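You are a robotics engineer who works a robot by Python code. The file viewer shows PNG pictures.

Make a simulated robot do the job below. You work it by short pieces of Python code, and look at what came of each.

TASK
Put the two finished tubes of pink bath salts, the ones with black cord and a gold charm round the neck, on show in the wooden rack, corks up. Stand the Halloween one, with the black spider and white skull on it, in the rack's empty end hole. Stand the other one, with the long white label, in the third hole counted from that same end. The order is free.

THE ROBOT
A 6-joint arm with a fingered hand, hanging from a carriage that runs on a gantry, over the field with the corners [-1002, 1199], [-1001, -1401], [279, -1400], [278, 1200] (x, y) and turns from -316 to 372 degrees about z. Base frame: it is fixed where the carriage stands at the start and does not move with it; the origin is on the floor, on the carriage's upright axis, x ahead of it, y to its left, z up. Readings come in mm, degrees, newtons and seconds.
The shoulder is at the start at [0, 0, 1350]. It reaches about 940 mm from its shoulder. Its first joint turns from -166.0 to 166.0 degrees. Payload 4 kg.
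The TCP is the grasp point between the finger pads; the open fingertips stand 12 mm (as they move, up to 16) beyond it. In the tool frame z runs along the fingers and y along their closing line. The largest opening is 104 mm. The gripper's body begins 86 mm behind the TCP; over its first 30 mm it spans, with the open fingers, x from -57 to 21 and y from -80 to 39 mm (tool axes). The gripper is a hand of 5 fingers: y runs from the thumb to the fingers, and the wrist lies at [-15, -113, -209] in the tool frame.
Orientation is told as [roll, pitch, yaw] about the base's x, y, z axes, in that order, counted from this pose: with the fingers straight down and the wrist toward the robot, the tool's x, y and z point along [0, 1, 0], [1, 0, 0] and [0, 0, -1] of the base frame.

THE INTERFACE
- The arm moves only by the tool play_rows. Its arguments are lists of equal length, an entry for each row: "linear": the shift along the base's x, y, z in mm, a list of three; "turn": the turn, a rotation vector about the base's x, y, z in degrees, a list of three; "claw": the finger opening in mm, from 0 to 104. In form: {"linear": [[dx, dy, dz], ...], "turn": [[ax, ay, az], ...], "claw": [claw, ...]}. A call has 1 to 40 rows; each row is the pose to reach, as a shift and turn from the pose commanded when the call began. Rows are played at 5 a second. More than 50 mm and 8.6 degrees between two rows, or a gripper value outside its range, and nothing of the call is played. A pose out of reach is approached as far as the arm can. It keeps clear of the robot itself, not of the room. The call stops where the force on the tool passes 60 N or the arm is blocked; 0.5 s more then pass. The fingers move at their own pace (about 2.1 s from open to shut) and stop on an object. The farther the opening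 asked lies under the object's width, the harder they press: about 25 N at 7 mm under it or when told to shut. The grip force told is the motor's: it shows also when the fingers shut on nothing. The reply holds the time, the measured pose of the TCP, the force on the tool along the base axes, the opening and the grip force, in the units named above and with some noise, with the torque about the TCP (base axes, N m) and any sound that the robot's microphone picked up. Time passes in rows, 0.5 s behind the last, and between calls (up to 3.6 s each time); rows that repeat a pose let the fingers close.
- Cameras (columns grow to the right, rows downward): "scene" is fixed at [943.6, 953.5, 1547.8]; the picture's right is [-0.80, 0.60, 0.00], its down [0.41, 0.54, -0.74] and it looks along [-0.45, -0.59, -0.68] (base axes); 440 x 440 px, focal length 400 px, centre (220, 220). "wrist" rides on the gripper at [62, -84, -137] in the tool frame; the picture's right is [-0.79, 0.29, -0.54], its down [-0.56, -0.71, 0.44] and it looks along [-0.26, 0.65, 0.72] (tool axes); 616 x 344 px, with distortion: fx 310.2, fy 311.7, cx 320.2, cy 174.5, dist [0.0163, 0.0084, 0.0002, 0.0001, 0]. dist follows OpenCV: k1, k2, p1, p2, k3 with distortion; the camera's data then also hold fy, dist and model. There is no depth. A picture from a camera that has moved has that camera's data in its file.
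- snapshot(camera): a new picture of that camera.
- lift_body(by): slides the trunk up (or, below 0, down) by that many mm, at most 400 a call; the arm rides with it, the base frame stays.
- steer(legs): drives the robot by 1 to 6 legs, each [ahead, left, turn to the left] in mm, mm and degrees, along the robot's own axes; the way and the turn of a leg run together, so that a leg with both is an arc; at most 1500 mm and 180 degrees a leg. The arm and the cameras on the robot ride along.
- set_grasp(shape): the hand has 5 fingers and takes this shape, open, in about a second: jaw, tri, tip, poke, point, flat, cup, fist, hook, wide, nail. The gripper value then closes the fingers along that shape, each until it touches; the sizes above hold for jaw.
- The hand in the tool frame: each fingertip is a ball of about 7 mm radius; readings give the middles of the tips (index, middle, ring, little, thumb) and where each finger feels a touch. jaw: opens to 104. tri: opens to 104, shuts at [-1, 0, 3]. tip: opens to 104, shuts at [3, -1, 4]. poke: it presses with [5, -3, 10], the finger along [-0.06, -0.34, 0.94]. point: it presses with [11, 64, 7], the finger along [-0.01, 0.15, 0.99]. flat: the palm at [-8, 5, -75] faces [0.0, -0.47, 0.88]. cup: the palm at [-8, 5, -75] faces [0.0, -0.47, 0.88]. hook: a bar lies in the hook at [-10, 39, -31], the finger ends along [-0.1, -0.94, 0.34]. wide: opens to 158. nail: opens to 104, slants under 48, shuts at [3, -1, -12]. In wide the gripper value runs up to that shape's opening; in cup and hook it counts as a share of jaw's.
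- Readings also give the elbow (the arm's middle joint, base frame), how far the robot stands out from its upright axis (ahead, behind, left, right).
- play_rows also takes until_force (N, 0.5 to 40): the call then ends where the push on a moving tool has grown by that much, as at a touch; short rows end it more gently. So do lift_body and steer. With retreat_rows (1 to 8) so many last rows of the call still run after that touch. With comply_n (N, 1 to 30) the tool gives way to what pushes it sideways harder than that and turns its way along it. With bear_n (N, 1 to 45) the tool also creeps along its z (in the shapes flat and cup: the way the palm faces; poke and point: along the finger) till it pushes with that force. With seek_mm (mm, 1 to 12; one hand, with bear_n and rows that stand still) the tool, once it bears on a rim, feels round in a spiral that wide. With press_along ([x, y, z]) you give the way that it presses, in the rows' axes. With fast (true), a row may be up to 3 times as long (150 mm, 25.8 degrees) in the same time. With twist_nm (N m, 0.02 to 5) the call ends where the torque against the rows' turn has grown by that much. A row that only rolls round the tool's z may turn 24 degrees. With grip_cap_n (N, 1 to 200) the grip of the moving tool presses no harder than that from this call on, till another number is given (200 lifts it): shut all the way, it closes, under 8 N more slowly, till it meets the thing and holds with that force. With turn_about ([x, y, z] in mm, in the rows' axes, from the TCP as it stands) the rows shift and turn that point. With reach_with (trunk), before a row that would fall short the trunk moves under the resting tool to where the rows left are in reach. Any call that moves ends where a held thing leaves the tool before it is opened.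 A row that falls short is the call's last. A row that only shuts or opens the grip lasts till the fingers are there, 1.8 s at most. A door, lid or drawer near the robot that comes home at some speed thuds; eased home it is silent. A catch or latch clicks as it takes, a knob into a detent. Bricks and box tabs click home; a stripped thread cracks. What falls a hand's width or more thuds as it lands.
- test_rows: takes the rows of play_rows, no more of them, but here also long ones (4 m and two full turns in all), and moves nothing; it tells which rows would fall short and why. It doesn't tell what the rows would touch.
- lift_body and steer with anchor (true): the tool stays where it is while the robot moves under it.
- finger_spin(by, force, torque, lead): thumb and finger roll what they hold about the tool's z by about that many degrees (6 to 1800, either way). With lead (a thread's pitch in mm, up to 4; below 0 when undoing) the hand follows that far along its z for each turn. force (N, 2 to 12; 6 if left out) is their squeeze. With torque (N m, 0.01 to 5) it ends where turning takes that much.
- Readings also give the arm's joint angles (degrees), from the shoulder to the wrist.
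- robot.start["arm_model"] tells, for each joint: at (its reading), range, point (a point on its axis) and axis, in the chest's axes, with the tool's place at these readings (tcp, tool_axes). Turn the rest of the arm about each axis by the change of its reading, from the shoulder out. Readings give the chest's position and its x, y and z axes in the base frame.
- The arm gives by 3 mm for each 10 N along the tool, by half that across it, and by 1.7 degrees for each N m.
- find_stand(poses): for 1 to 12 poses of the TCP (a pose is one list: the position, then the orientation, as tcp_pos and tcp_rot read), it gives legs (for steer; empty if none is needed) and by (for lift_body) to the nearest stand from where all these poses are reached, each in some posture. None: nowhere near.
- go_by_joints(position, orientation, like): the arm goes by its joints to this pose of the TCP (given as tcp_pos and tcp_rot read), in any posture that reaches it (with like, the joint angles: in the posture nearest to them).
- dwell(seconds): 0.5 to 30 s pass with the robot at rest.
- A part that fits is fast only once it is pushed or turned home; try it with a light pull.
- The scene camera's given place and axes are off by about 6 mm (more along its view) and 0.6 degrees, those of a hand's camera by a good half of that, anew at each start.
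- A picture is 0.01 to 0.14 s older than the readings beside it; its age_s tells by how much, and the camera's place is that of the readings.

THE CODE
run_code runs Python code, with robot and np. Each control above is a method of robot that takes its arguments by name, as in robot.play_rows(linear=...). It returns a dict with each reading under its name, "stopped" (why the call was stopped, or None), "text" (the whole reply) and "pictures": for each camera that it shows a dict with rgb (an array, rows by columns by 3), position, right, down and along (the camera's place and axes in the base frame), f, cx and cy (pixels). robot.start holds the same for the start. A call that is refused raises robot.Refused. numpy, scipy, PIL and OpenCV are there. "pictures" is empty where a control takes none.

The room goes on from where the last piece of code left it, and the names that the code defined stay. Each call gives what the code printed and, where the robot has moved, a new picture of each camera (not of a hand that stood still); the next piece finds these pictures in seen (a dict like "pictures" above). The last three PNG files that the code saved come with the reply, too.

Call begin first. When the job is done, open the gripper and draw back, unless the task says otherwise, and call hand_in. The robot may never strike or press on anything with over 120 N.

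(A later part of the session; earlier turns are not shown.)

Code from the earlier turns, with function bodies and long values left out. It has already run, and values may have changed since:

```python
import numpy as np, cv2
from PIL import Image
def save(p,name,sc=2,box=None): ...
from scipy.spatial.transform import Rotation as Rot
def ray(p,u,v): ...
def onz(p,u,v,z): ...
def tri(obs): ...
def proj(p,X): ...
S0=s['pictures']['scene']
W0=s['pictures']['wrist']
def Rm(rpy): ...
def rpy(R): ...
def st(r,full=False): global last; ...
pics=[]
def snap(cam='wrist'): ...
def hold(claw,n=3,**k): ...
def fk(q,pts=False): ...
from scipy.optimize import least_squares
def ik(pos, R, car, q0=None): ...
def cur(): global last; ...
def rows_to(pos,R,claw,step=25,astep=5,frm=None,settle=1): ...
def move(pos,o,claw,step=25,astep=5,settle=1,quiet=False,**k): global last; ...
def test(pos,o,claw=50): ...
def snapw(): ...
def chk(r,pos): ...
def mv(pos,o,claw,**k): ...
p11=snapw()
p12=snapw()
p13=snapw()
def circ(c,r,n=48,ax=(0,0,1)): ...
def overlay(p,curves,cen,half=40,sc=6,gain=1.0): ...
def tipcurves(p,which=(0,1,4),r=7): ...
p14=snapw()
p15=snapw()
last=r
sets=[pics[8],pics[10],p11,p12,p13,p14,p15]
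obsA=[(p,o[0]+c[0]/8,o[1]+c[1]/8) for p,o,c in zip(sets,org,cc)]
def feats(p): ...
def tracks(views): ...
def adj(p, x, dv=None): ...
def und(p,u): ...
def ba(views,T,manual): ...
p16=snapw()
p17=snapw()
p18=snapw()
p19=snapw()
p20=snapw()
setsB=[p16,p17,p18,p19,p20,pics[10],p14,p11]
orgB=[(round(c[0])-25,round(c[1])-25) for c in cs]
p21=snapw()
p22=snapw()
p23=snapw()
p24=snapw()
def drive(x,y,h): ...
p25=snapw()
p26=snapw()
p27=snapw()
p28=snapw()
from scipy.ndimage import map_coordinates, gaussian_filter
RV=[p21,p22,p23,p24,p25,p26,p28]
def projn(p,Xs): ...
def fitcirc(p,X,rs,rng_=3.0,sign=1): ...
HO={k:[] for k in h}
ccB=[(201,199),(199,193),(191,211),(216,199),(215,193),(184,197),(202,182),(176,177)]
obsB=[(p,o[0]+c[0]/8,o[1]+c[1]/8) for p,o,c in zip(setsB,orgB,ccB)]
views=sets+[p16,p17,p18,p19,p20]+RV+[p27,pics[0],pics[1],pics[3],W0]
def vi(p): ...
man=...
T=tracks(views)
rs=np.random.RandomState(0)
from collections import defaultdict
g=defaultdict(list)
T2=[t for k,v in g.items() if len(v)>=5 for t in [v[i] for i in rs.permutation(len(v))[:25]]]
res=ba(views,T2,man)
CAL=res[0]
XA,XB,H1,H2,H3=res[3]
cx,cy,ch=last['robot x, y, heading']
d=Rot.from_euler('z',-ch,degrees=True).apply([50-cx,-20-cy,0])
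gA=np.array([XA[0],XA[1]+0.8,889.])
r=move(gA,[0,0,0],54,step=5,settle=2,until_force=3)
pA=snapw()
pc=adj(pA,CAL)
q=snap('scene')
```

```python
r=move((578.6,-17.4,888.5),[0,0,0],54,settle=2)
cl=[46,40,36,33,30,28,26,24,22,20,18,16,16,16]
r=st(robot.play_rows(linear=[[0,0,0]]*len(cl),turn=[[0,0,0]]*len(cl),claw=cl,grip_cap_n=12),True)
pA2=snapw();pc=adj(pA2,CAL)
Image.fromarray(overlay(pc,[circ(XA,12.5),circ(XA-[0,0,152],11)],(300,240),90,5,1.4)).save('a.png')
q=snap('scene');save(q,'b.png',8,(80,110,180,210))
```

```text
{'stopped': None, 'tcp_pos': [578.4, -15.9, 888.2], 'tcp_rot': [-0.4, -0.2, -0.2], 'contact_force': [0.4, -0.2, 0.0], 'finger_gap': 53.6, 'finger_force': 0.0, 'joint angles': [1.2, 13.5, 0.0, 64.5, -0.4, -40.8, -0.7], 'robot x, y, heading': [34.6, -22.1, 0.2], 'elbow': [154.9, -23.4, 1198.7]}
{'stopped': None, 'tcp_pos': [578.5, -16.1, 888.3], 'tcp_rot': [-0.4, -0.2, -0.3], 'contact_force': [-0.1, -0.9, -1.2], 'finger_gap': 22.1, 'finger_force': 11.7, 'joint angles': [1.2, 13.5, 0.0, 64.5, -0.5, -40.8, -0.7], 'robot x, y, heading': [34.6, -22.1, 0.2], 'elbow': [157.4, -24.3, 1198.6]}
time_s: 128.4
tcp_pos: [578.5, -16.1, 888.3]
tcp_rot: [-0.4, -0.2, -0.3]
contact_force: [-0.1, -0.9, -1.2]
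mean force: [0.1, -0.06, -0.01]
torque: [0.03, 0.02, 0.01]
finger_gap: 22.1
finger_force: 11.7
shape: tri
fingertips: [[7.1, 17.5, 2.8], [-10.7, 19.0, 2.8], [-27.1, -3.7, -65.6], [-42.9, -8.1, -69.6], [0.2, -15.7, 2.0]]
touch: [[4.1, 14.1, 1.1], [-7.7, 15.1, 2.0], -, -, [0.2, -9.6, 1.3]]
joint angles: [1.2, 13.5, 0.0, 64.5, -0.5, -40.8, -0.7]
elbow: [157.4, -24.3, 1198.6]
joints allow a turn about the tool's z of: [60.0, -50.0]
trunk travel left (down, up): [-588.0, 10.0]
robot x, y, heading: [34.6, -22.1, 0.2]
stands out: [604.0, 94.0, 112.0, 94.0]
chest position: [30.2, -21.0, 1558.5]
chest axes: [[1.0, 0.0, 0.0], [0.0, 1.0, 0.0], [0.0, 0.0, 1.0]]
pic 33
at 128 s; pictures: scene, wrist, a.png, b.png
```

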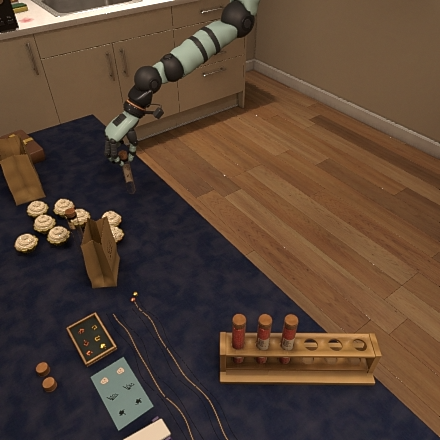

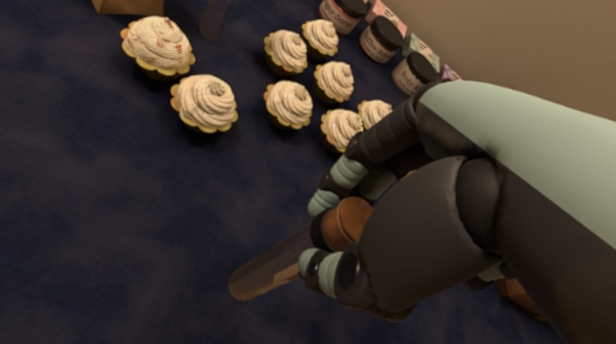

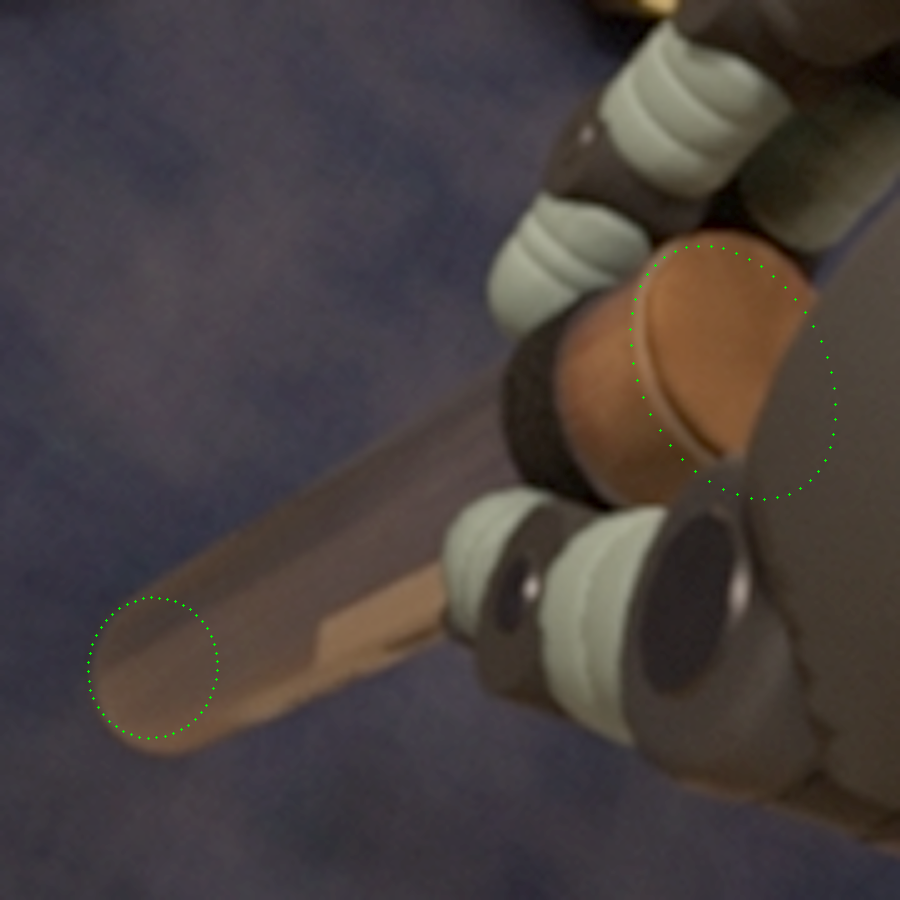

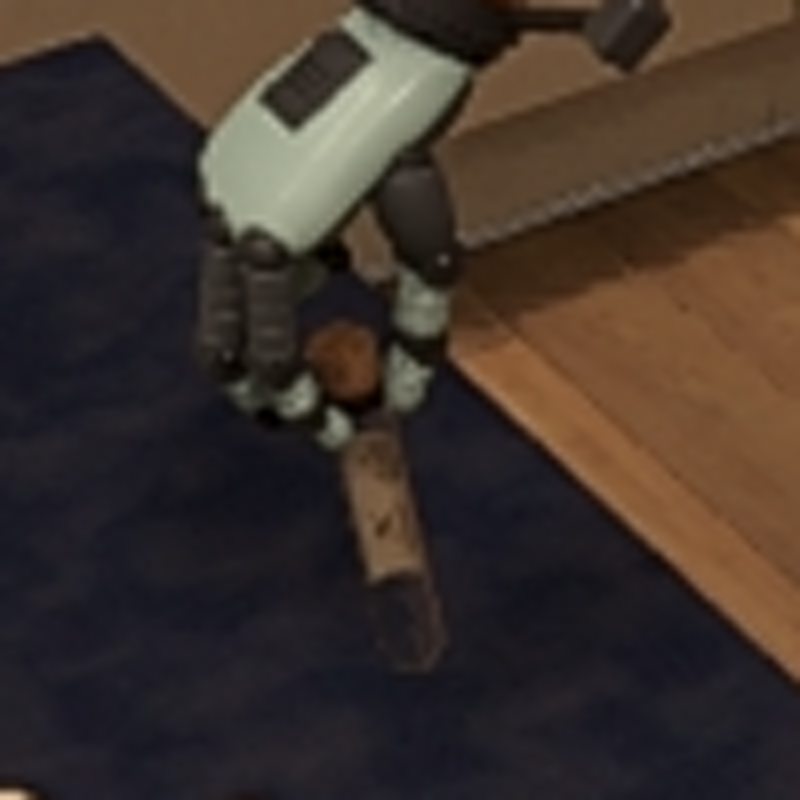

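```python
G=16
r=move((578.5,-16.1,915),[0,0,0],G,step=6,settle=1)
r=move((578.5,-16.1,1000),[0,0,0],G,step=15,settle=3);print(r['text'])
pA3=snapw();save(pA3,'a.png',2)
q=snap('scene');save(q,'b.png',8,(70,80,180,200))
```

```text
{'stopped': None, 'tcp_pos': [578.9, -16.9, 914.1], 'tcp_rot': [0.3, -0.1, -0.3], 'contact_force': [0.2, 0.4, 0.1], 'finger_gap': 22.1, 'finger_force': 12.1, 'joint angles': [1.8, 12.2, 0.0, 71.1, -1.8, -46.2, 0.3], 'robot x, y, heading': [34.6, -22.1, 0.2], 'elbow': [146.3, -27.1, 1201.9]}
{'stopped': None, 'tcp_pos': [578.1, -15.1, 999.0], 'tcp_rot': [0.0, 0.1, 0.2], 'contact_force': [-0.1, 0.3, -0.4], 'finger_gap': 22.1, 'finger_force': 12.4, 'joint angles': [1.7, 10.9, 0.0, 88.0, -2.4, -62.0, 0.6], 'robot x, y, heading': [34.6, -22.1, 0.2], 'elbow': [138.2, -24.1, 1196.2]}
time_s: 131.6
tcp_pos: [578.1, -15.1, 999.0]
tcp_rot: [0.0, 0.1, 0.2]
contact_force: [-0.1, 0.3, -0.4]
mean force: [-0.41, -0.06, -0.16]
torque: [0.01, 0.0, -0.01]
finger_gap: 22.1
finger_force: 12.4
shape: tri
fingertips: [[7.1, 17.5, 2.8], [-10.7, 19.0, 2.8], [-27.1, -3.7, -65.6], [-42.9, -8.1, -69.6], [0.2, -15.7, 2.0]]
touch: [[4.1, 14.3, 2.8], [-8.2, 14.2, 1.7], -, -, [0.4, -10.3, 1.1]]
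joint angles: [1.7, 10.9, 0.0, 88.0, -2.4, -62.0, 0.6]
elbow: [138.2, -24.1, 1196.2]
joints allow a turn about the tool's z of: [90.0, -80.0]
trunk travel left (down, up): [-588.0, 10.0]
robot x, y, heading: [34.6, -22.1, 0.2]
stands out: [604.0, 94.0, 112.0, 94.0]
chest position: [30.2, -21.0, 1558.5]
chest axes: [[1.0, 0.0, 0.0], [0.0, 1.0, 0.0], [0.0, 0.0, 1.0]]
pic 35
at 132 s; pictures: scene, wrist, a.png, b.png
```

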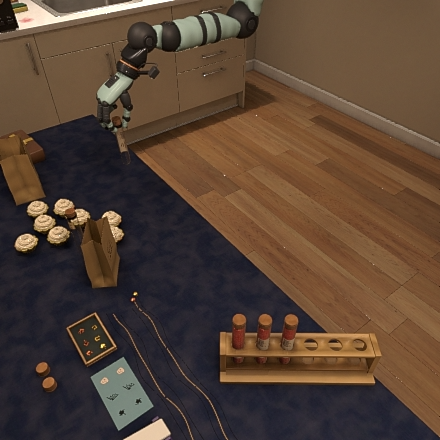

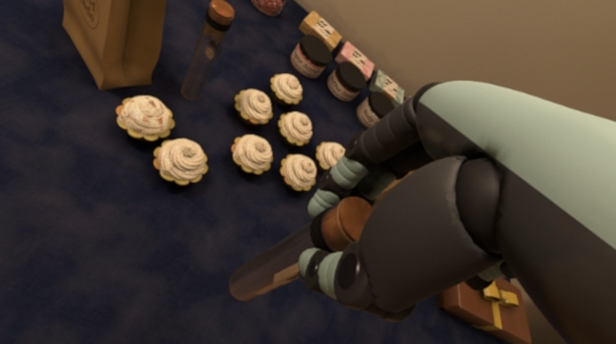

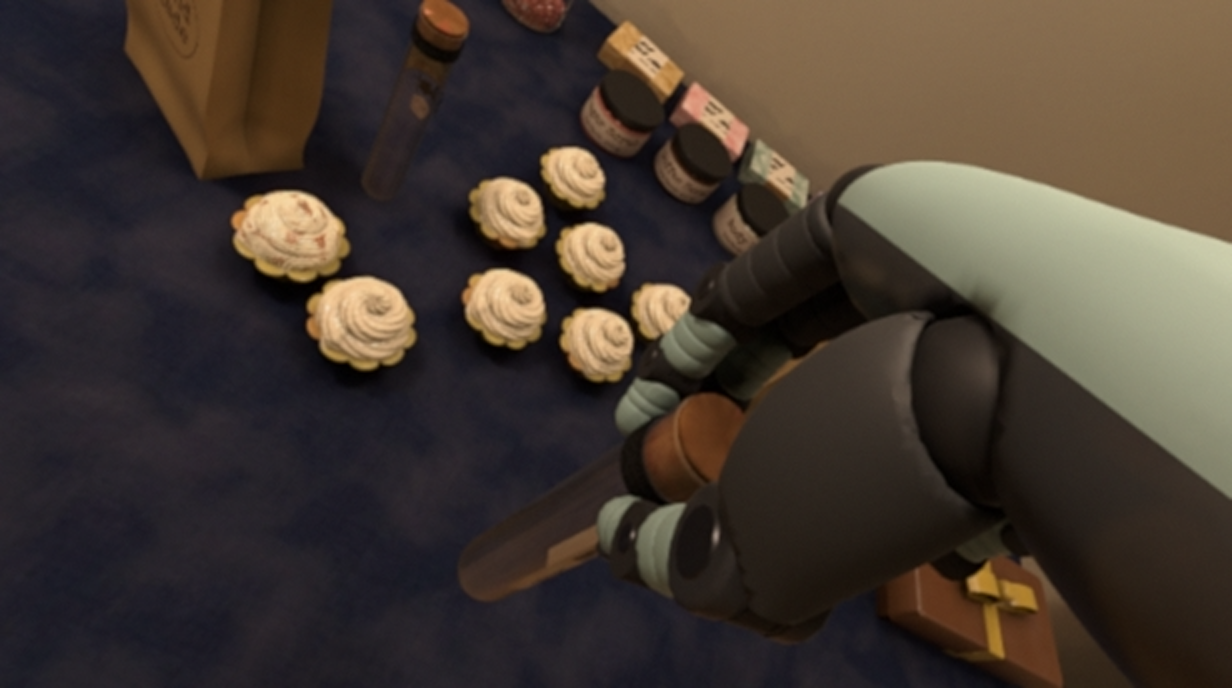

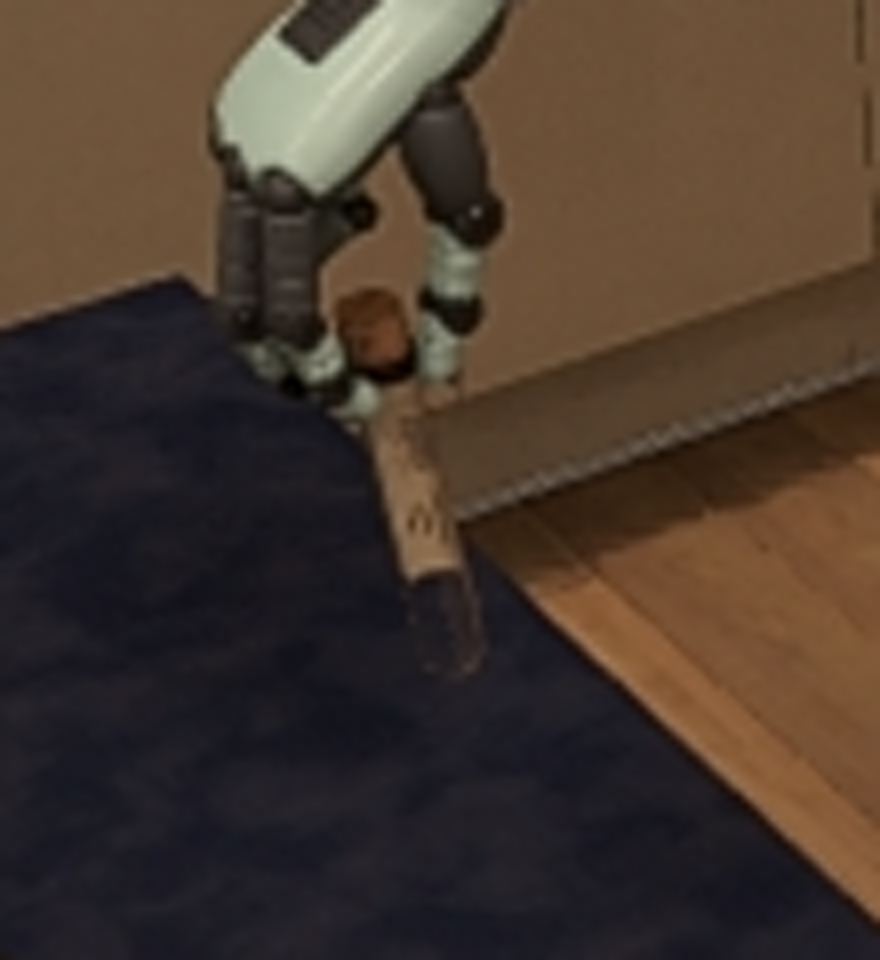

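```python
mv((570,-20,1025),[0,0,0],G)
def go(x,y):
    cx,cy,ch=last['robot x, y, heading']
    d=Rot.from_euler('z',-ch,degrees=True).apply([x-cx,y-cy,0])
    return st(robot.steer(legs=[[float(d[0]),float(d[1]),0]]))
st(robot.steer(legs=[[0,0,-60]]))
go(170,1100)
pA4=snapw();save(pA4,'a.png',2)
print(last['text'])
```

```text
{'stopped': None, 'tcp_pos': [568.6, -20.2, 1025.4], 'tcp_rot': [0.0, 0.1, 0.2], 'contact_force': [-0.2, 0.0, -0.4], 'finger_gap': 22.1, 'finger_force': 12.2, 'joint angles': [2.9, 9.9, 0.0, 94.0, -4.6, -66.9, 1.8], 'robot x, y, heading': [34.6, -22.1, 0.2], 'elbow': [131.8, -27.0, 1195.3]}
{'stopped': None, 'tcp_pos': [304.3, -483.5, 1025.3], 'tcp_rot': [0.1, 0.1, -59.2], 'contact_force': [0.3, 0.1, 0.9], 'finger_gap': 22.1, 'finger_force': 11.9, 'joint angles': [2.9, 9.9, 0.0, 93.9, -4.9, -66.9, 2.1], 'robot x, y, heading': [30.0, -18.7, -59.6], 'elbow': [77.9, -112.8, 1194.2]}
{'stopped': None, 'tcp_pos': [457.9, 621.5, 1024.2], 'tcp_rot': [0.0, 0.1, -58.7], 'contact_force': [0.4, 0.2, 0.2], 'finger_gap': 20.7, 'finger_force': 12.2, 'joint angles': [2.8, 9.9, 0.0, 94.0, -4.6, -66.9, 1.8], 'robot x, y, heading': [183.9, 1082.5, -59.1], 'elbow': [224.0, 995.4, 1195.6]}
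pic 37
time_s: 141.0
tcp_pos: [457.9, 621.5, 1024.2]
tcp_rot: [0.0, 0.1, -58.7]
contact_force: [0.4, 0.2, 0.2]
torque: [0.01, 0.03, 0.02]
finger_gap: 20.7
finger_force: 12.2
shape: tri
fingertips: [[7.9, 16.6, 3.4], [-10.4, 17.8, 3.0], [-27.1, -3.7, -65.6], [-43.1, -7.4, -70.4], [-0.2, -14.9, 2.4]]
touch: [[3.6, 12.8, 2.5], [-8.2, 14.0, 2.3], -, -, [-0.3, -10.4, 0.6]]
joint angles: [2.8, 9.9, 0.0, 94.0, -4.6, -66.9, 1.8]
elbow: [224.0, 995.4, 1195.6]
trunk travel left (down, up): [-588.0, 10.0]
robot x, y, heading: [183.9, 1082.5, -59.1]
stands out: [595.0, 94.0, 112.0, 94.0]
chest position: [179.9, 1081.2, 1557.7]
chest axes: [[0.5161, -0.8565, -0.0001], [0.8565, 0.5161, 0.0001], [0.0, -0.0001, 1.0]]
at 141 s; pictures: scene, wrist, a.png
```

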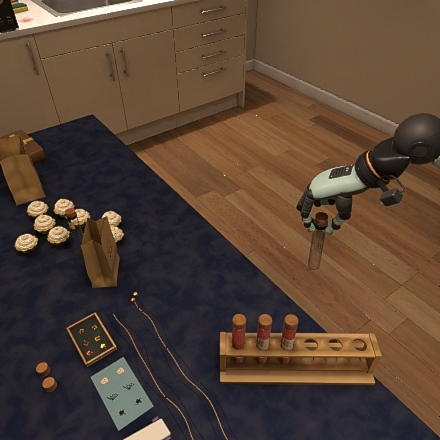

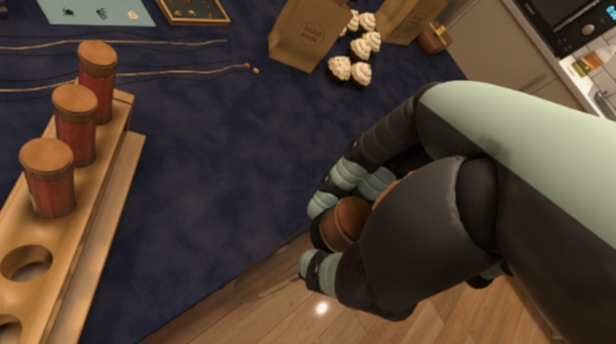

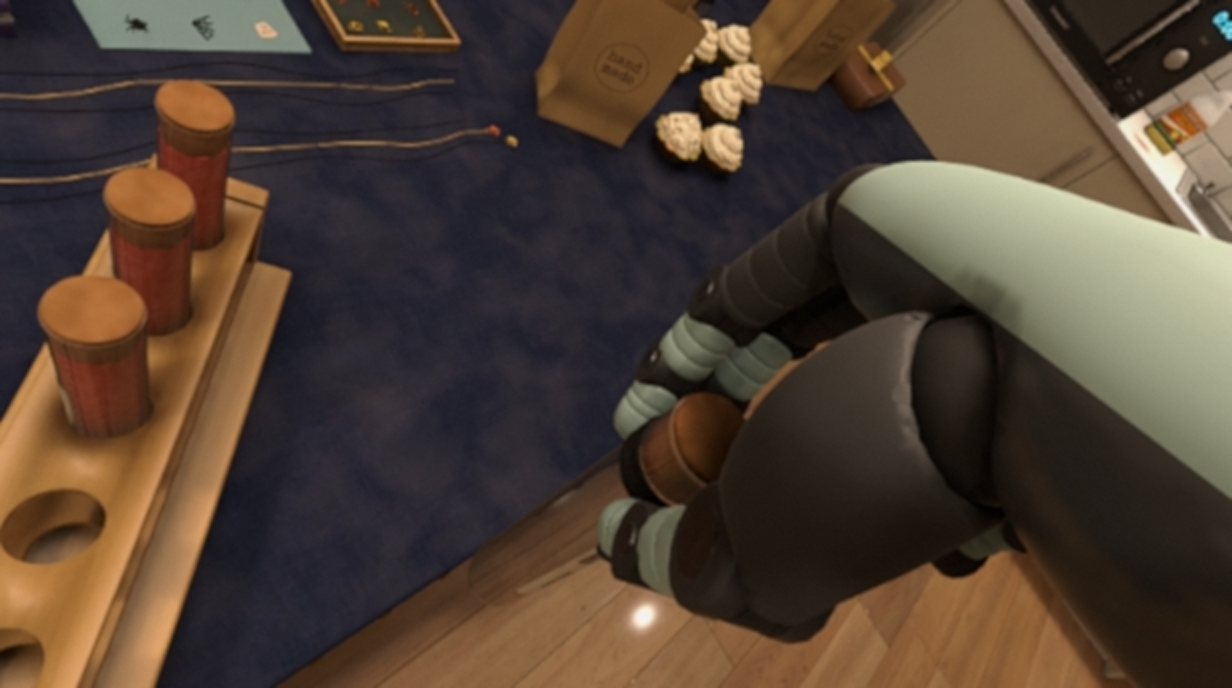

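```python
mv((430,655,1010),[0,0,-59],G,step=12)
go(268,1188)
mv((510,760,1000),[0,0,-105],G,step=10,astep=3)
print(last['text'])
pA5=snapw();save(pA5,'a.png',2)
sA5=snap('scene');save(sA5,'b.png',6,(250,240,410,400))
```

```text
{'stopped': None, 'tcp_pos': [429.6, 655.1, 1010.0], 'tcp_rot': [-0.1, 0.0, -59.3], 'contact_force': [-0.2, -0.7, -0.2], 'finger_gap': 20.8, 'finger_force': 12.1, 'joint angles': [4.3, 3.1, 0.0, 99.9, -5.9, -66.0, 2.2], 'robot x, y, heading': [183.9, 1082.4, -59.1], 'elbow': [208.7, 1031.6, 1184.2]}
{'stopped': None, 'tcp_pos': [517.8, 764.4, 1011.5], 'tcp_rot': [-0.2, 0.1, -59.3], 'contact_force': [0.7, 0.5, -0.3], 'finger_gap': 21.1, 'finger_force': 12.0, 'joint angles': [4.1, 3.1, 0.0, 99.9, -5.6, -66.0, 1.9], 'robot x, y, heading': [268.2, 1189.4, -59.1], 'elbow': [292.8, 1136.9, 1186.4]}
{'stopped': None, 'tcp_pos': [508.2, 759.4, 998.1], 'tcp_rot': [0.2, 0.1, -104.8], 'contact_force': [-0.5, -1.0, 0.1], 'finger_gap': 21.0, 'finger_force': 12.3, 'joint angles': [-18.6, 14.9, 0.0, 84.1, 76.3, -56.2, -14.5], 'robot x, y, heading': [268.0, 1189.2, -59.1], 'elbow': [367.4, 1104.9, 1207.1]}
time_s: 147.1
tcp_pos: [508.2, 759.4, 998.1]
tcp_rot: [0.2, 0.1, -104.8]
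contact_force: [-0.5, -1.0, 0.1]
mean force: [-0.32, -0.11, -0.22]
torque: [0.01, 0.01, 0.02]
finger_gap: 21.0
finger_force: 12.3
shape: tri
fingertips: [[6.8, 16.1, 3.1], [-10.4, 17.8, 3.0], [-27.1, -3.7, -65.6], [-43.1, -7.4, -70.4], [0.4, -14.9, 1.8]]
touch: [[3.7, 12.5, 2.0], [-8.3, 13.9, 1.8], -, -, [0.0, -9.7, 0.9]]
joint angles: [-18.6, 14.9, 0.0, 84.1, 76.3, -56.2, -14.5]
elbow: [367.4, 1104.9, 1207.1]
joints allow a turn about the tool's z of: [0.0, -30.0]
trunk travel left (down, up): [-588.0, 10.0]
robot x, y, heading: [268.0, 1189.2, -59.1]
stands out: [537.0, 94.0, 175.0, 94.0]
chest position: [267.1, 1188.8, 1558.6]
chest axes: [[0.5161, -0.8565, -0.0001], [0.8565, 0.5161, 0.0], [0.0, -0.0001, 1.0]]
pic 38
at 147 s; pictures: scene, wrist, a.png, b.png
```

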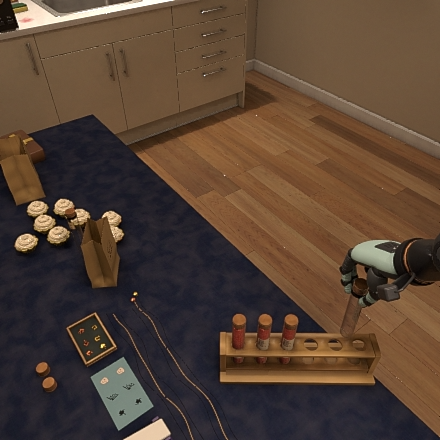

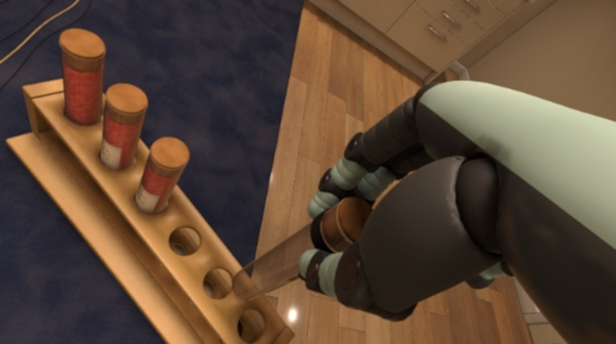

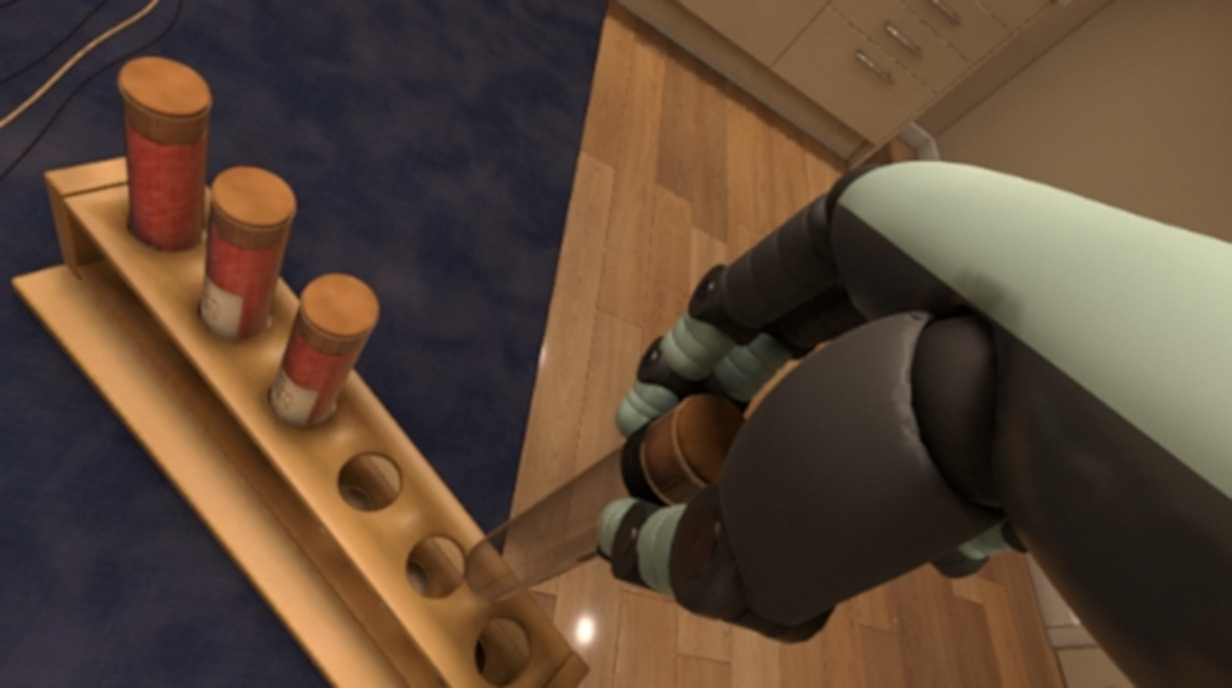

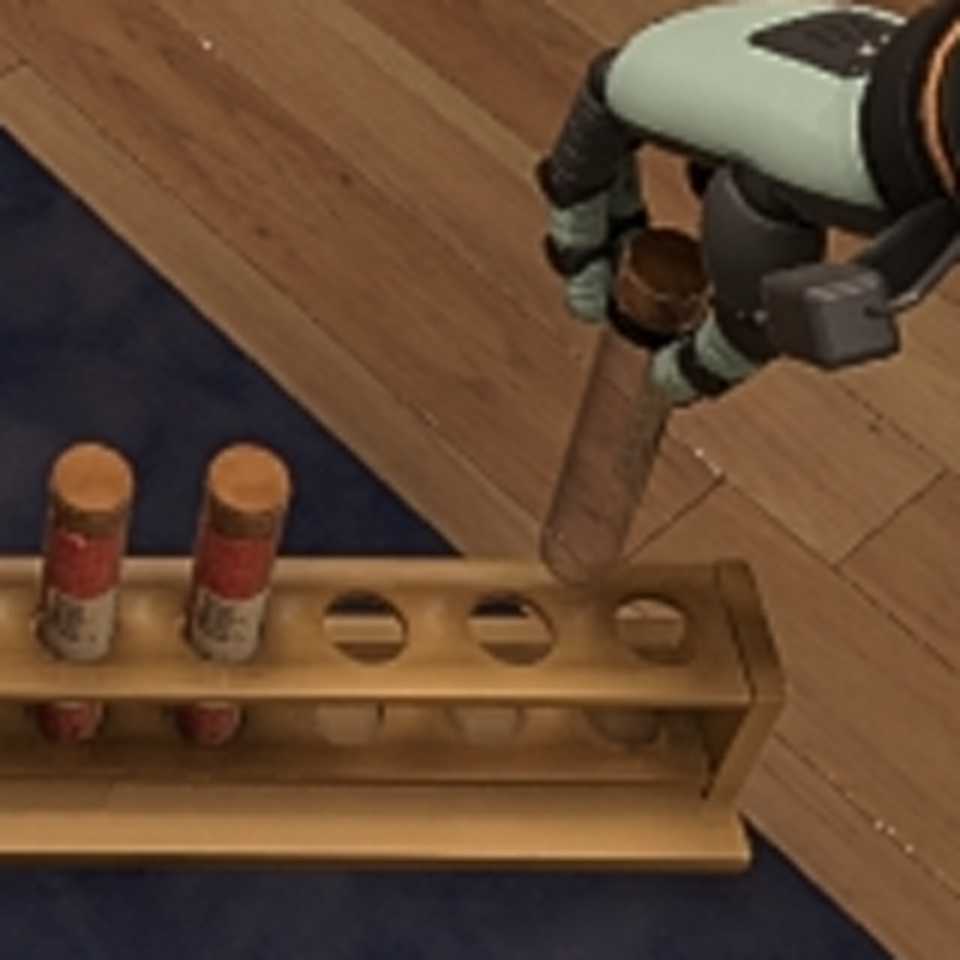

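```python
VA=[adj(v,CAL,d) for v,d in zip(views,res[2])]
zs=np.array([tri([(VA[i],*u) for i,u in t[0]])[0] for t in T if np.linalg.norm(VA[t[0][0][0]]['position']-VA[t[0][1][0]]['position'])>70])
hh,ed=np.histogram(zs[:,2],np.arange(750,790,2));print(list(zip(ed,hh)))
def tubecurves(top,ax,R=12.9,L=152,c=5):
    ax=np.array(ax,float)/np.linalg.norm(ax)  # points down
    out=[circ(top,R,48,ax)]
    for a in (0,30,60,90):
        out.append(circ(top+ax*(L-c+c*np.sin(np.radians(a))),R-c+c*np.cos(np.radians(a)),48,ax))
    return out
def hull(p,top,ax,R=12.9,L=152,c=5):
    pts=projn(p,np.vstack(tubecurves(top,ax,R,L,c)));return cv2.convexHull(pts.astype(np.float32))[:,0]
def ovl(p,polys,cen,half=40,sc=8,gain=1.5,rgb=None,curves=()):
    q=dict(p)
    if rgb is not None:q['rgb']=rgb
    im=overlay(q,curves,cen,half,sc,gain);x0,y0=int(round(cen[0]-half)),int(round(cen[1]-half))
    for P_ in polys:
        P_=(P_-[x0,y0])*sc;n=len(P_)
        for i in range(n):
            a,b=P_[i],P_[(i+1)%n];m=max(1,int(np.linalg.norm(b-a)/12))
            for t in np.arange(m)/m:
                w=a+(b-a)*t;cv2.circle(im,(int(round(w[0])),int(round(w[1]))),1,(0,255,255),-1)
    return im
ims=[]
for p in [p12,p13,p15,p14]:
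    v=VA[vi(p)];ims.append(ovl(v,[hull(v,XA,(0,0,-1),12.9,152,5)],proj(v,XA-[0,0,135]),35,7,2.0))
for p in [p17,p20,p18,p13]:
    v=VA[vi(p)];ims.append(ovl(v,[hull(v,XB,(0,0,-1),12.9,153,5)],proj(v,XB-[0,0,135]),35,7,2.0))
Image.fromarray(np.vstack([np.hstack(ims[:4]),np.hstack(ims[4:])])).save('a.png')
```

```text
[(np.int64(750), np.int64(1)), (np.int64(752), np.int64(5)), (np.int64(754), np.int64(5)), (np.int64(756), np.int64(6)), (np.int64(758), np.int64(9)), (np.int64(760), np.int64(12)), (np.int64(762), np.int64(23)), (np.int64(764), np.int64(40)), (np.int64(766), np.int64(49)), (np.int64(768), np.int64(45)), (np.int64(770), np.int64(32)), (np.int64(772), np.int64(34)), (np.int64(774), np.int64(43)), (np.int64(776), np.int64(35)), (np.int64(778), np.int64(36)), (np.int64(780), np.int64(31)), (np.int64(782), np.int64(33)), (np.int64(784), np.int64(24)), (np.int64(786), np.int64(42))]
at 147 s; pictures: a.png
```

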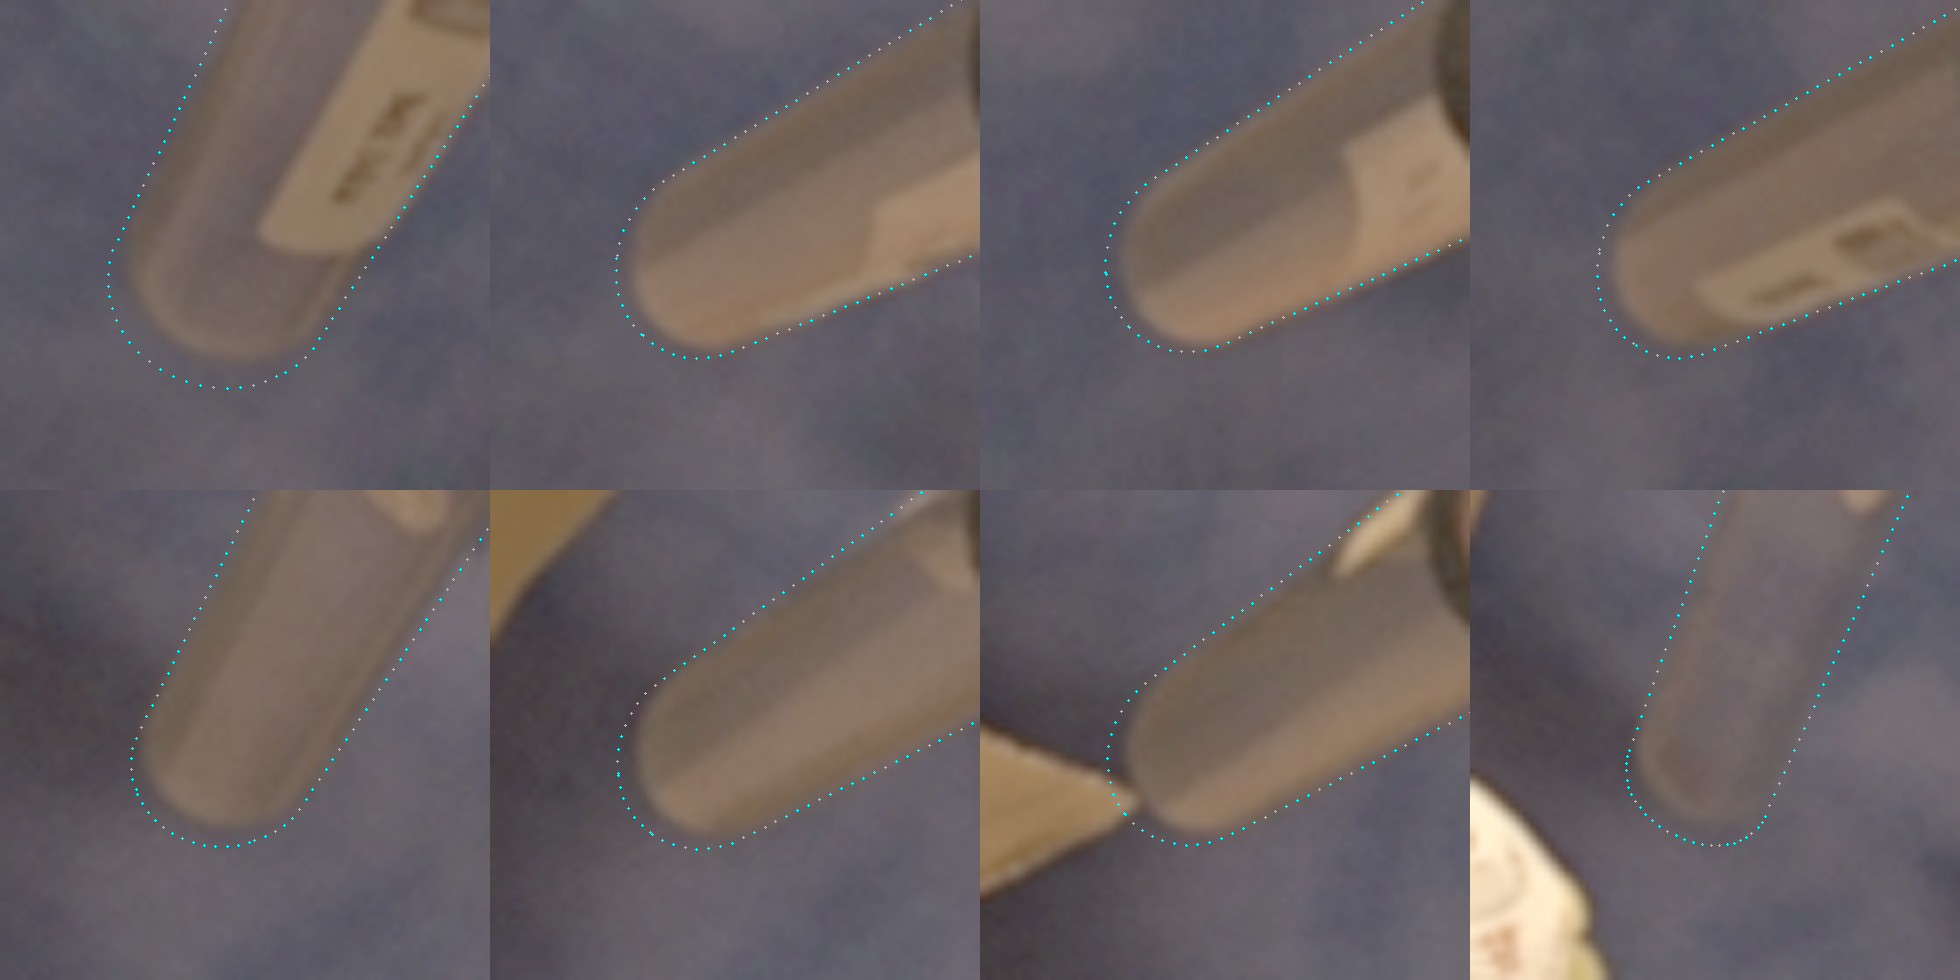

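```python
from scipy.optimize import minimize
def tcurves(top,ax,Rt,Rb,L,c):
    ax=np.array(ax,float)/np.linalg.norm(ax);out=[circ(top,Rt,48,ax)]
    for a in (0,20,40,60,90):
        out.append(circ(top+ax*(L-c+c*np.sin(np.radians(a))),Rb-c+c*np.cos(np.radians(a)),48,ax))
    return np.vstack(out)
def thull(p,top,ax,sh):
    return cv2.convexHull(projn(p,tcurves(top,ax,*sh)).astype(np.float32))[:,0].astype(float)
def resample(P_,step=1.0):
    Q=np.vstack([P_,P_[:1]]);d=np.r_[0,np.cumsum(np.linalg.norm(np.diff(Q,axis=0),axis=1))]
    t=np.arange(0,d[-1],step);S=np.c_[np.interp(t,d,Q[:,0]),np.interp(t,d,Q[:,1])]
    Tn=np.roll(S,-1,0)-np.roll(S,1,0);N=np.c_[Tn[:,1],-Tn[:,0]];N/=np.linalg.norm(N,axis=1)[:,None]
    if ((S-S.mean(0))*N).sum()<0:N=-N
    return S,N
def edgepts(p,top,ax,sh,f0=0.45,w=4,img=None):
    a=p['rgb'].astype(float);g=gaussian_filter(a[...,0]-0.3*a[...,2],0.6) if img is None else img
    S,N=resample(thull(p,top,ax,sh),1.5)
    ax=np.array(ax,float);u0=proj(p,top+ax*sh[2]*f0);u1=proj(p,top+ax*sh[2]);e=(u1-u0)/np.linalg.norm(u1-u0)
    k=((S-u0)@e>0)&(S[:,0]>5)&(S[:,1]>5)&(S[:,1]<338);S,N=S[k],N[k]
    ts=np.arange(-w,w+.01,.2);out=[]
    for s_,n_ in zip(S,N):
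        P_=s_+ts[:,None]*n_;v=map_coordinates(g,[P_[:,1]-.5,P_[:,0]-.5],order=3)
        d=-np.gradient(v);i=d.argmax()
        if 0<i<len(ts)-1: out.append(P_[i])
    return np.array(out)
def sdist(P_,pts):
    c=P_.astype(np.float32).reshape(-1,1,2);return np.array([cv2.pointPolygonTest(c,(float(x),float(y)),True) for x,y in pts])
SH={}
for nm,X,ps in [('A',XA,[p12,p13,p15,p14,p11,pics[8]]),('B',XB,[p17,p20,p16,p19])]:
    vs=[VA[vi(p)] for p in ps];E=[edgepts(v,X,(0,0,-1),(12.5,12,151,7)) for v in vs]
    f=lambda z:np.r_[np.concatenate([sdist(thull(v,X+[z[4],z[5],0],(0,0,-1),z[:4]),e) for v,e in zip(vs,E)]),z[4:]*3]
    o=least_squares(f,[12.5,12,151,7,0,0],loss='soft_l1',f_scale=.4,diff_step=None,x_scale=1,jac=lambda z:np.array([(f(z+np.eye(6)[i]*.2)-f(z-np.eye(6)[i]*.2))/.4 for i in range(6)]).T)
    print(nm,np.round(o.x,2).tolist(),np.median(abs(o.fun)));SH[nm]=o.x[:4]
```

```text
A [13.06, 12.49, 145.71, 5.55, 0.16, -0.14] 0.24512710797045295
B [11.73, 12.35, 145.72, 7.95, -0.51, 0.21] 0.215189672040725
at 147 s; pictures: none, as the robot has not moved
```

```python
def avg(cam,n=4):
    ps=[robot.snapshot(camera=cam)['pictures'][cam] for i in range(n)]
    p=dict(ps[-1]);p['rgb']=np.mean([q['rgb'] for q in ps],0).round().astype(np.uint8)
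    p['tcp']=np.array(last['tcp_pos']);p['R']=Rm(last['tcp_rot']);p['tips']=last['fingertips']
    return p
def both():
    global last
    last=robot.dwell(seconds=0.5)
    return avg('wrist'),avg('scene')
mv((510,790,1010),[0,0,-70],G,step=10,astep=3)
mv((560,830,1010),[0,0,-50],G,step=10,astep=3)
mv((660,850,980),[0,0,-35],G,step=10,astep=3)
w1,s1=both();print(last['finger_gap'],last.get('touch'))
save((255*(w1['rgb']/255.)**(1/1.6)).astype(np.uint8),'a.png',6,(210,170,390,320))
save((255*(s1['rgb']/255.)**(1/1.6)).astype(np.uint8),'b.png',6,(260,280,420,440))
```

```text
{'stopped': None, 'tcp_pos': [511.8, 789.3, 1010.9], 'tcp_rot': [0.1, 0.0, -70.1], 'contact_force': [0.0, 1.5, 0.3], 'finger_gap': 21.8, 'finger_force': 11.9, 'joint angles': [-7.4, 0.2, 0.0, 103.6, 27.9, -65.8, -10.6], 'robot x, y, heading': [268.0, 1189.2, -59.1], 'elbow': [290.6, 1160.4, 1180.2]}
{'stopped': None, 'tcp_pos': [559.6, 831.1, 1010.6], 'tcp_rot': [-0.2, -0.2, -50.0], 'contact_force': [0.6, 0.2, -0.8], 'finger_gap': 21.8, 'finger_force': 11.7, 'joint angles': [-3.9, -1.7, 0.0, 105.1, -7.2, -66.2, 2.4], 'robot x, y, heading': [268.0, 1189.2, -59.1], 'elbow': [280.0, 1168.3, 1181.5]}
{'stopped': None, 'tcp_pos': [659.5, 850.1, 980.2], 'tcp_rot': [-0.2, 0.2, -35.2], 'contact_force': [-0.1, -0.6, -0.4], 'finger_gap': 21.3, 'finger_force': 12.1, 'joint angles': [-11.8, 7.3, 0.0, 89.3, -13.9, -59.7, 2.3], 'robot x, y, heading': [268.0, 1189.2, -59.1], 'elbow': [325.8, 1129.7, 1189.3]}
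21.3 [[3.3, 12.9, 1.4], [-8.2, 14.3, 1.8], None, None, [0.0, -10.5, 1.5]]
at 155 s; pictures: scene, wrist, a.png, b.png
```

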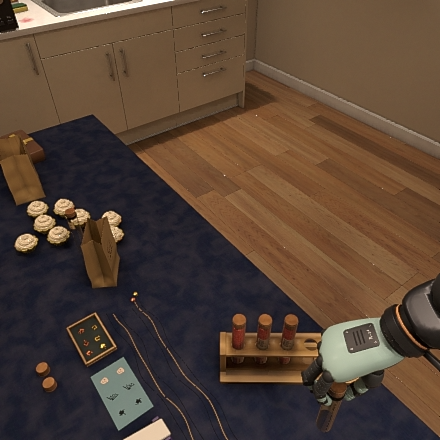

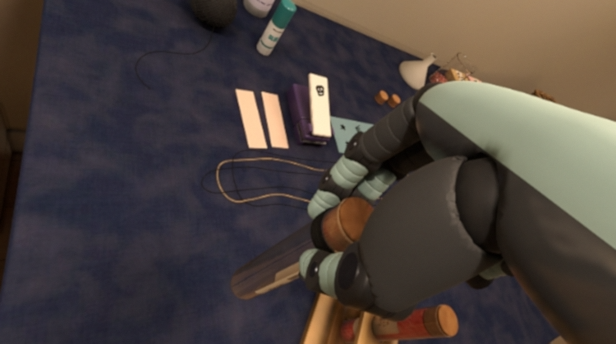

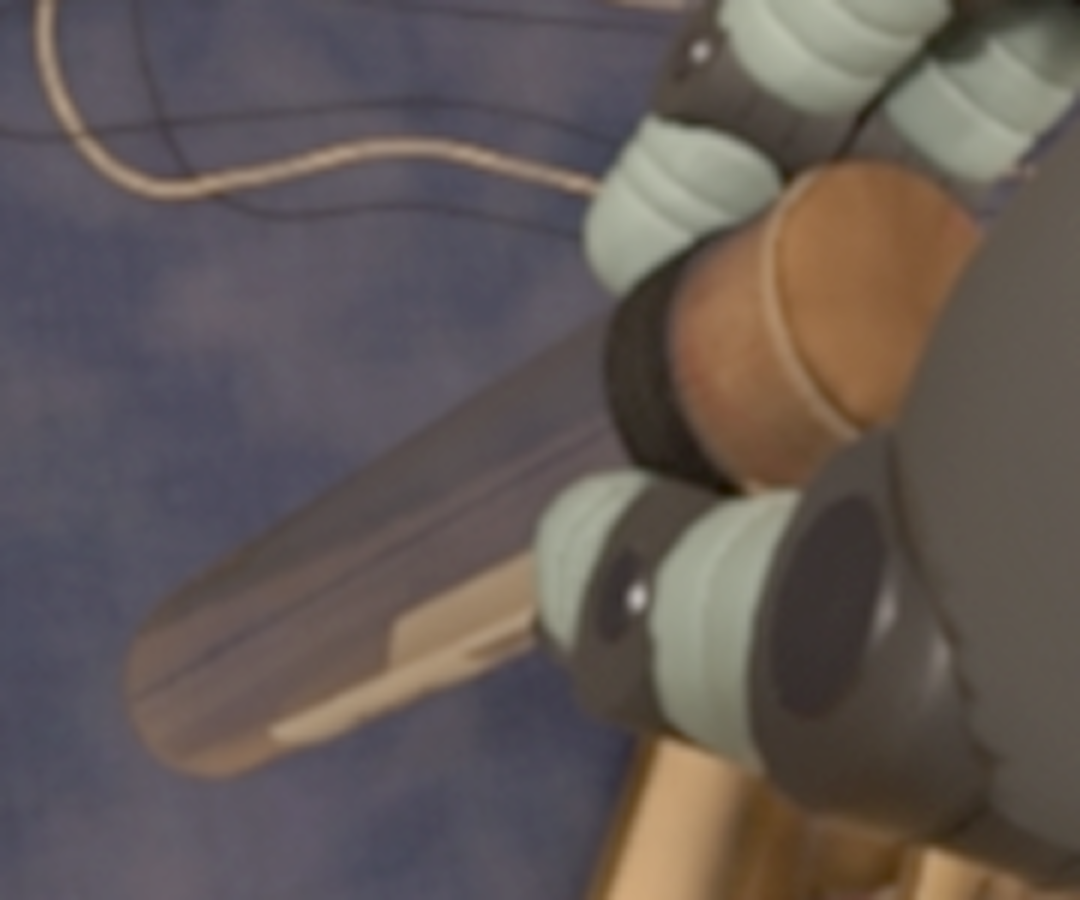

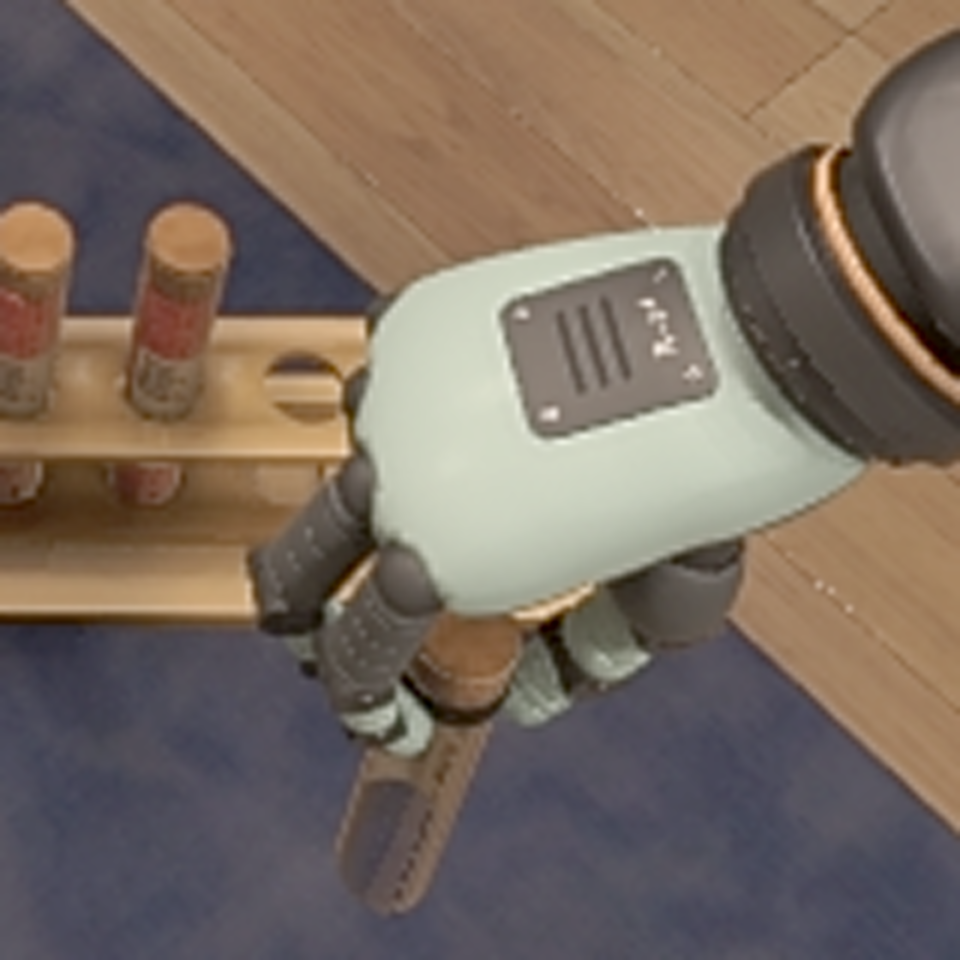

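```python
ck={4:[(p21,471,388),(p22,647,394),(p24,537,390),(p25,450,396),(p26,447,411),(p28,302,54)],
    5:[(p21,556,362),(p24,592,317),(p25,462,296),(p26,359,302)],
    6:[(p24,635,256),(p25,471,214),(p26,271,193)]}
CK={}
for k,o in ck.items():
    X,e=tri([(VA[vi(p)],u/2,v/2) for p,u,v in o]);CK[k]=X;print(k,X,e)
SP=[(H1,(359.8,344.8)),(H2,(335.3,344.7)),(H3,(311,344.7)),(CK[4],(291.5,319.7)),(CK[5],(265.3,319.5)),(CK[6],(239.3,319.7)),
    (XA,(40+668/8,140+104/8)),(XB,(40+241/8,140+570/8))]
for k in range(3):
    X=SP[k][0];Xo=onz(S0,*SP[k][1],X[2]);b=fitcirc(S0,Xo,[13.75],1.5);print(b);SP[k]=(X,proj(S0,Xo)+b[2:])
# sticker sheet and tray corners
ex=[((372,1072),[(p24,653,218),(p25,444,117)]),((461,1218),[(p24,525,182),(p25,290,128)]),((272,1132),[(p24,645,158),(p25,402,46)]),((357,1290),[(p24,519,115),(p25,238,44)])]
for su,o in ex:
    X,e=tri([(VA[vi(p)],u/2,v/2) for p,u,v in o]);print(X,e);SP.append((X,np.array(su)/3))
f=lambda x:np.r_[np.concatenate([(proj(adj(S0,x),X)-u)/(.3 if i<6 else .6) for i,(X,u) in enumerate(SP)]),x[:3]/[6,6,10],x[3:]/.6]
o=least_squares(f,np.zeros(6));SCAL=o.x;print(np.round(SCAL,2).tolist());print(np.round([proj(adj(S0,SCAL),X)-u for X,u in SP],2).tolist())
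```

```text
4 [593.7 696.7 928.5] [0.2, 0.2, 0.1, 0.4, 0.2, 0.5]
5 [632.1 667.2 927.9] [0.7, 0.9, 0.6, 0.4]
6 [671.2 637.1 926.8] [0.0, 0.1, 0.0]
(np.float64(0.46208517691472967), 13.75, np.float64(-0.25), np.float64(0.0))
(np.float64(0.39418307921529444), 13.75, np.float64(0.25), np.float64(0.0))
(np.float64(0.42088220149242705), 13.75, np.float64(0.0), np.float64(0.0))
[849.1 489.  775.2] [0.3, 0.3]
[865.  605.7 757.2] [0.4, 0.4]
[936.9 474.5 763.1] [0.8, 0.8]
[944.9 604.3 754.6] [0.4, 0.4]
[-4.54, -11.55, -21.78, -0.04, -0.49, -0.14]
[[-0.34, -0.67], [-0.4, -0.72], [0.11, -0.84], [0.27, 0.43], [0.43, 0.55], [0.01, 0.4], [1.1, 0.18], [1.93, -0.09], [5.72, -1.91], [-2.51, 1.8], [-0.92, -0.87], [-4.67, 3.37]]
at 155 s; pictures: none, as the robot has not moved
```

```python
SP=SP[:8]
o=least_squares(f,np.zeros(6));SCAL=o.x;print(np.round(SCAL,2).tolist());print(np.round([proj(adj(S0,SCAL),X)-u for X,u in SP],2).tolist())
sh=(12.5,12.4,151.5,12.3)
CAMT=np.array([62,-84,-137.]);CAMR=np.mean([[p['R'].T@p[k] for k in('right','down','along')] for p in [p11,p12,p13,p14,p15,p16,p17,p18,p19,p20,p21,p22,p23,p24,p25,p26,p28]],0)
CAMT=np.mean([p['R'].T@(p['position']-p['tcp']) for p in [p11,p12,p13,p14,p15,p16,p17,p18,p19,p20,p21,p22,p23,p24,p25,p26,p28]],0);print(CAMT)
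def toolcam(p):
    q=dict(p);q['position']=CAMT.copy();q['right'],q['down'],q['along']=CAMR;return adj(q,CAL)
def pose_of(z): 
    top=np.array(z[:3]);ax=np.array([z[3]/139,z[4]/139,1.]);return top,ax/np.linalg.norm(ax)
z0=np.array([-2.5,3,-30,0,-3.])
wt=toolcam(w1);top,ax=pose_of(z0)
a=ovl(wt,[thull(wt,top,ax,sh)],(300,250),80,6,1.6,curves=[circ(top,12.3,48,ax)])
sc=adj(s1,SCAL);tw=s1['tcp']+s1['R']@top;aw=s1['R']@ax
b=ovl(sc,[thull(sc,tw,aw,sh)],(330,400),40,12,1.6,curves=[circ(tw,12.3,48,aw)])
Image.fromarray(np.hstack([a,b])).save('a.png')
```

```text
[-6.79, 0.46, -15.64, 0.67, -0.25, -0.33]
[[0.12, -0.03], [-0.15, -0.14], [0.12, -0.31], [0.26, 0.19], [0.15, 0.25], [-0.55, 0.05], [0.06, 0.43], [0.13, -0.62]]
[  61.7  -83.8 -137.2]
at 155 s; pictures: a.png
```

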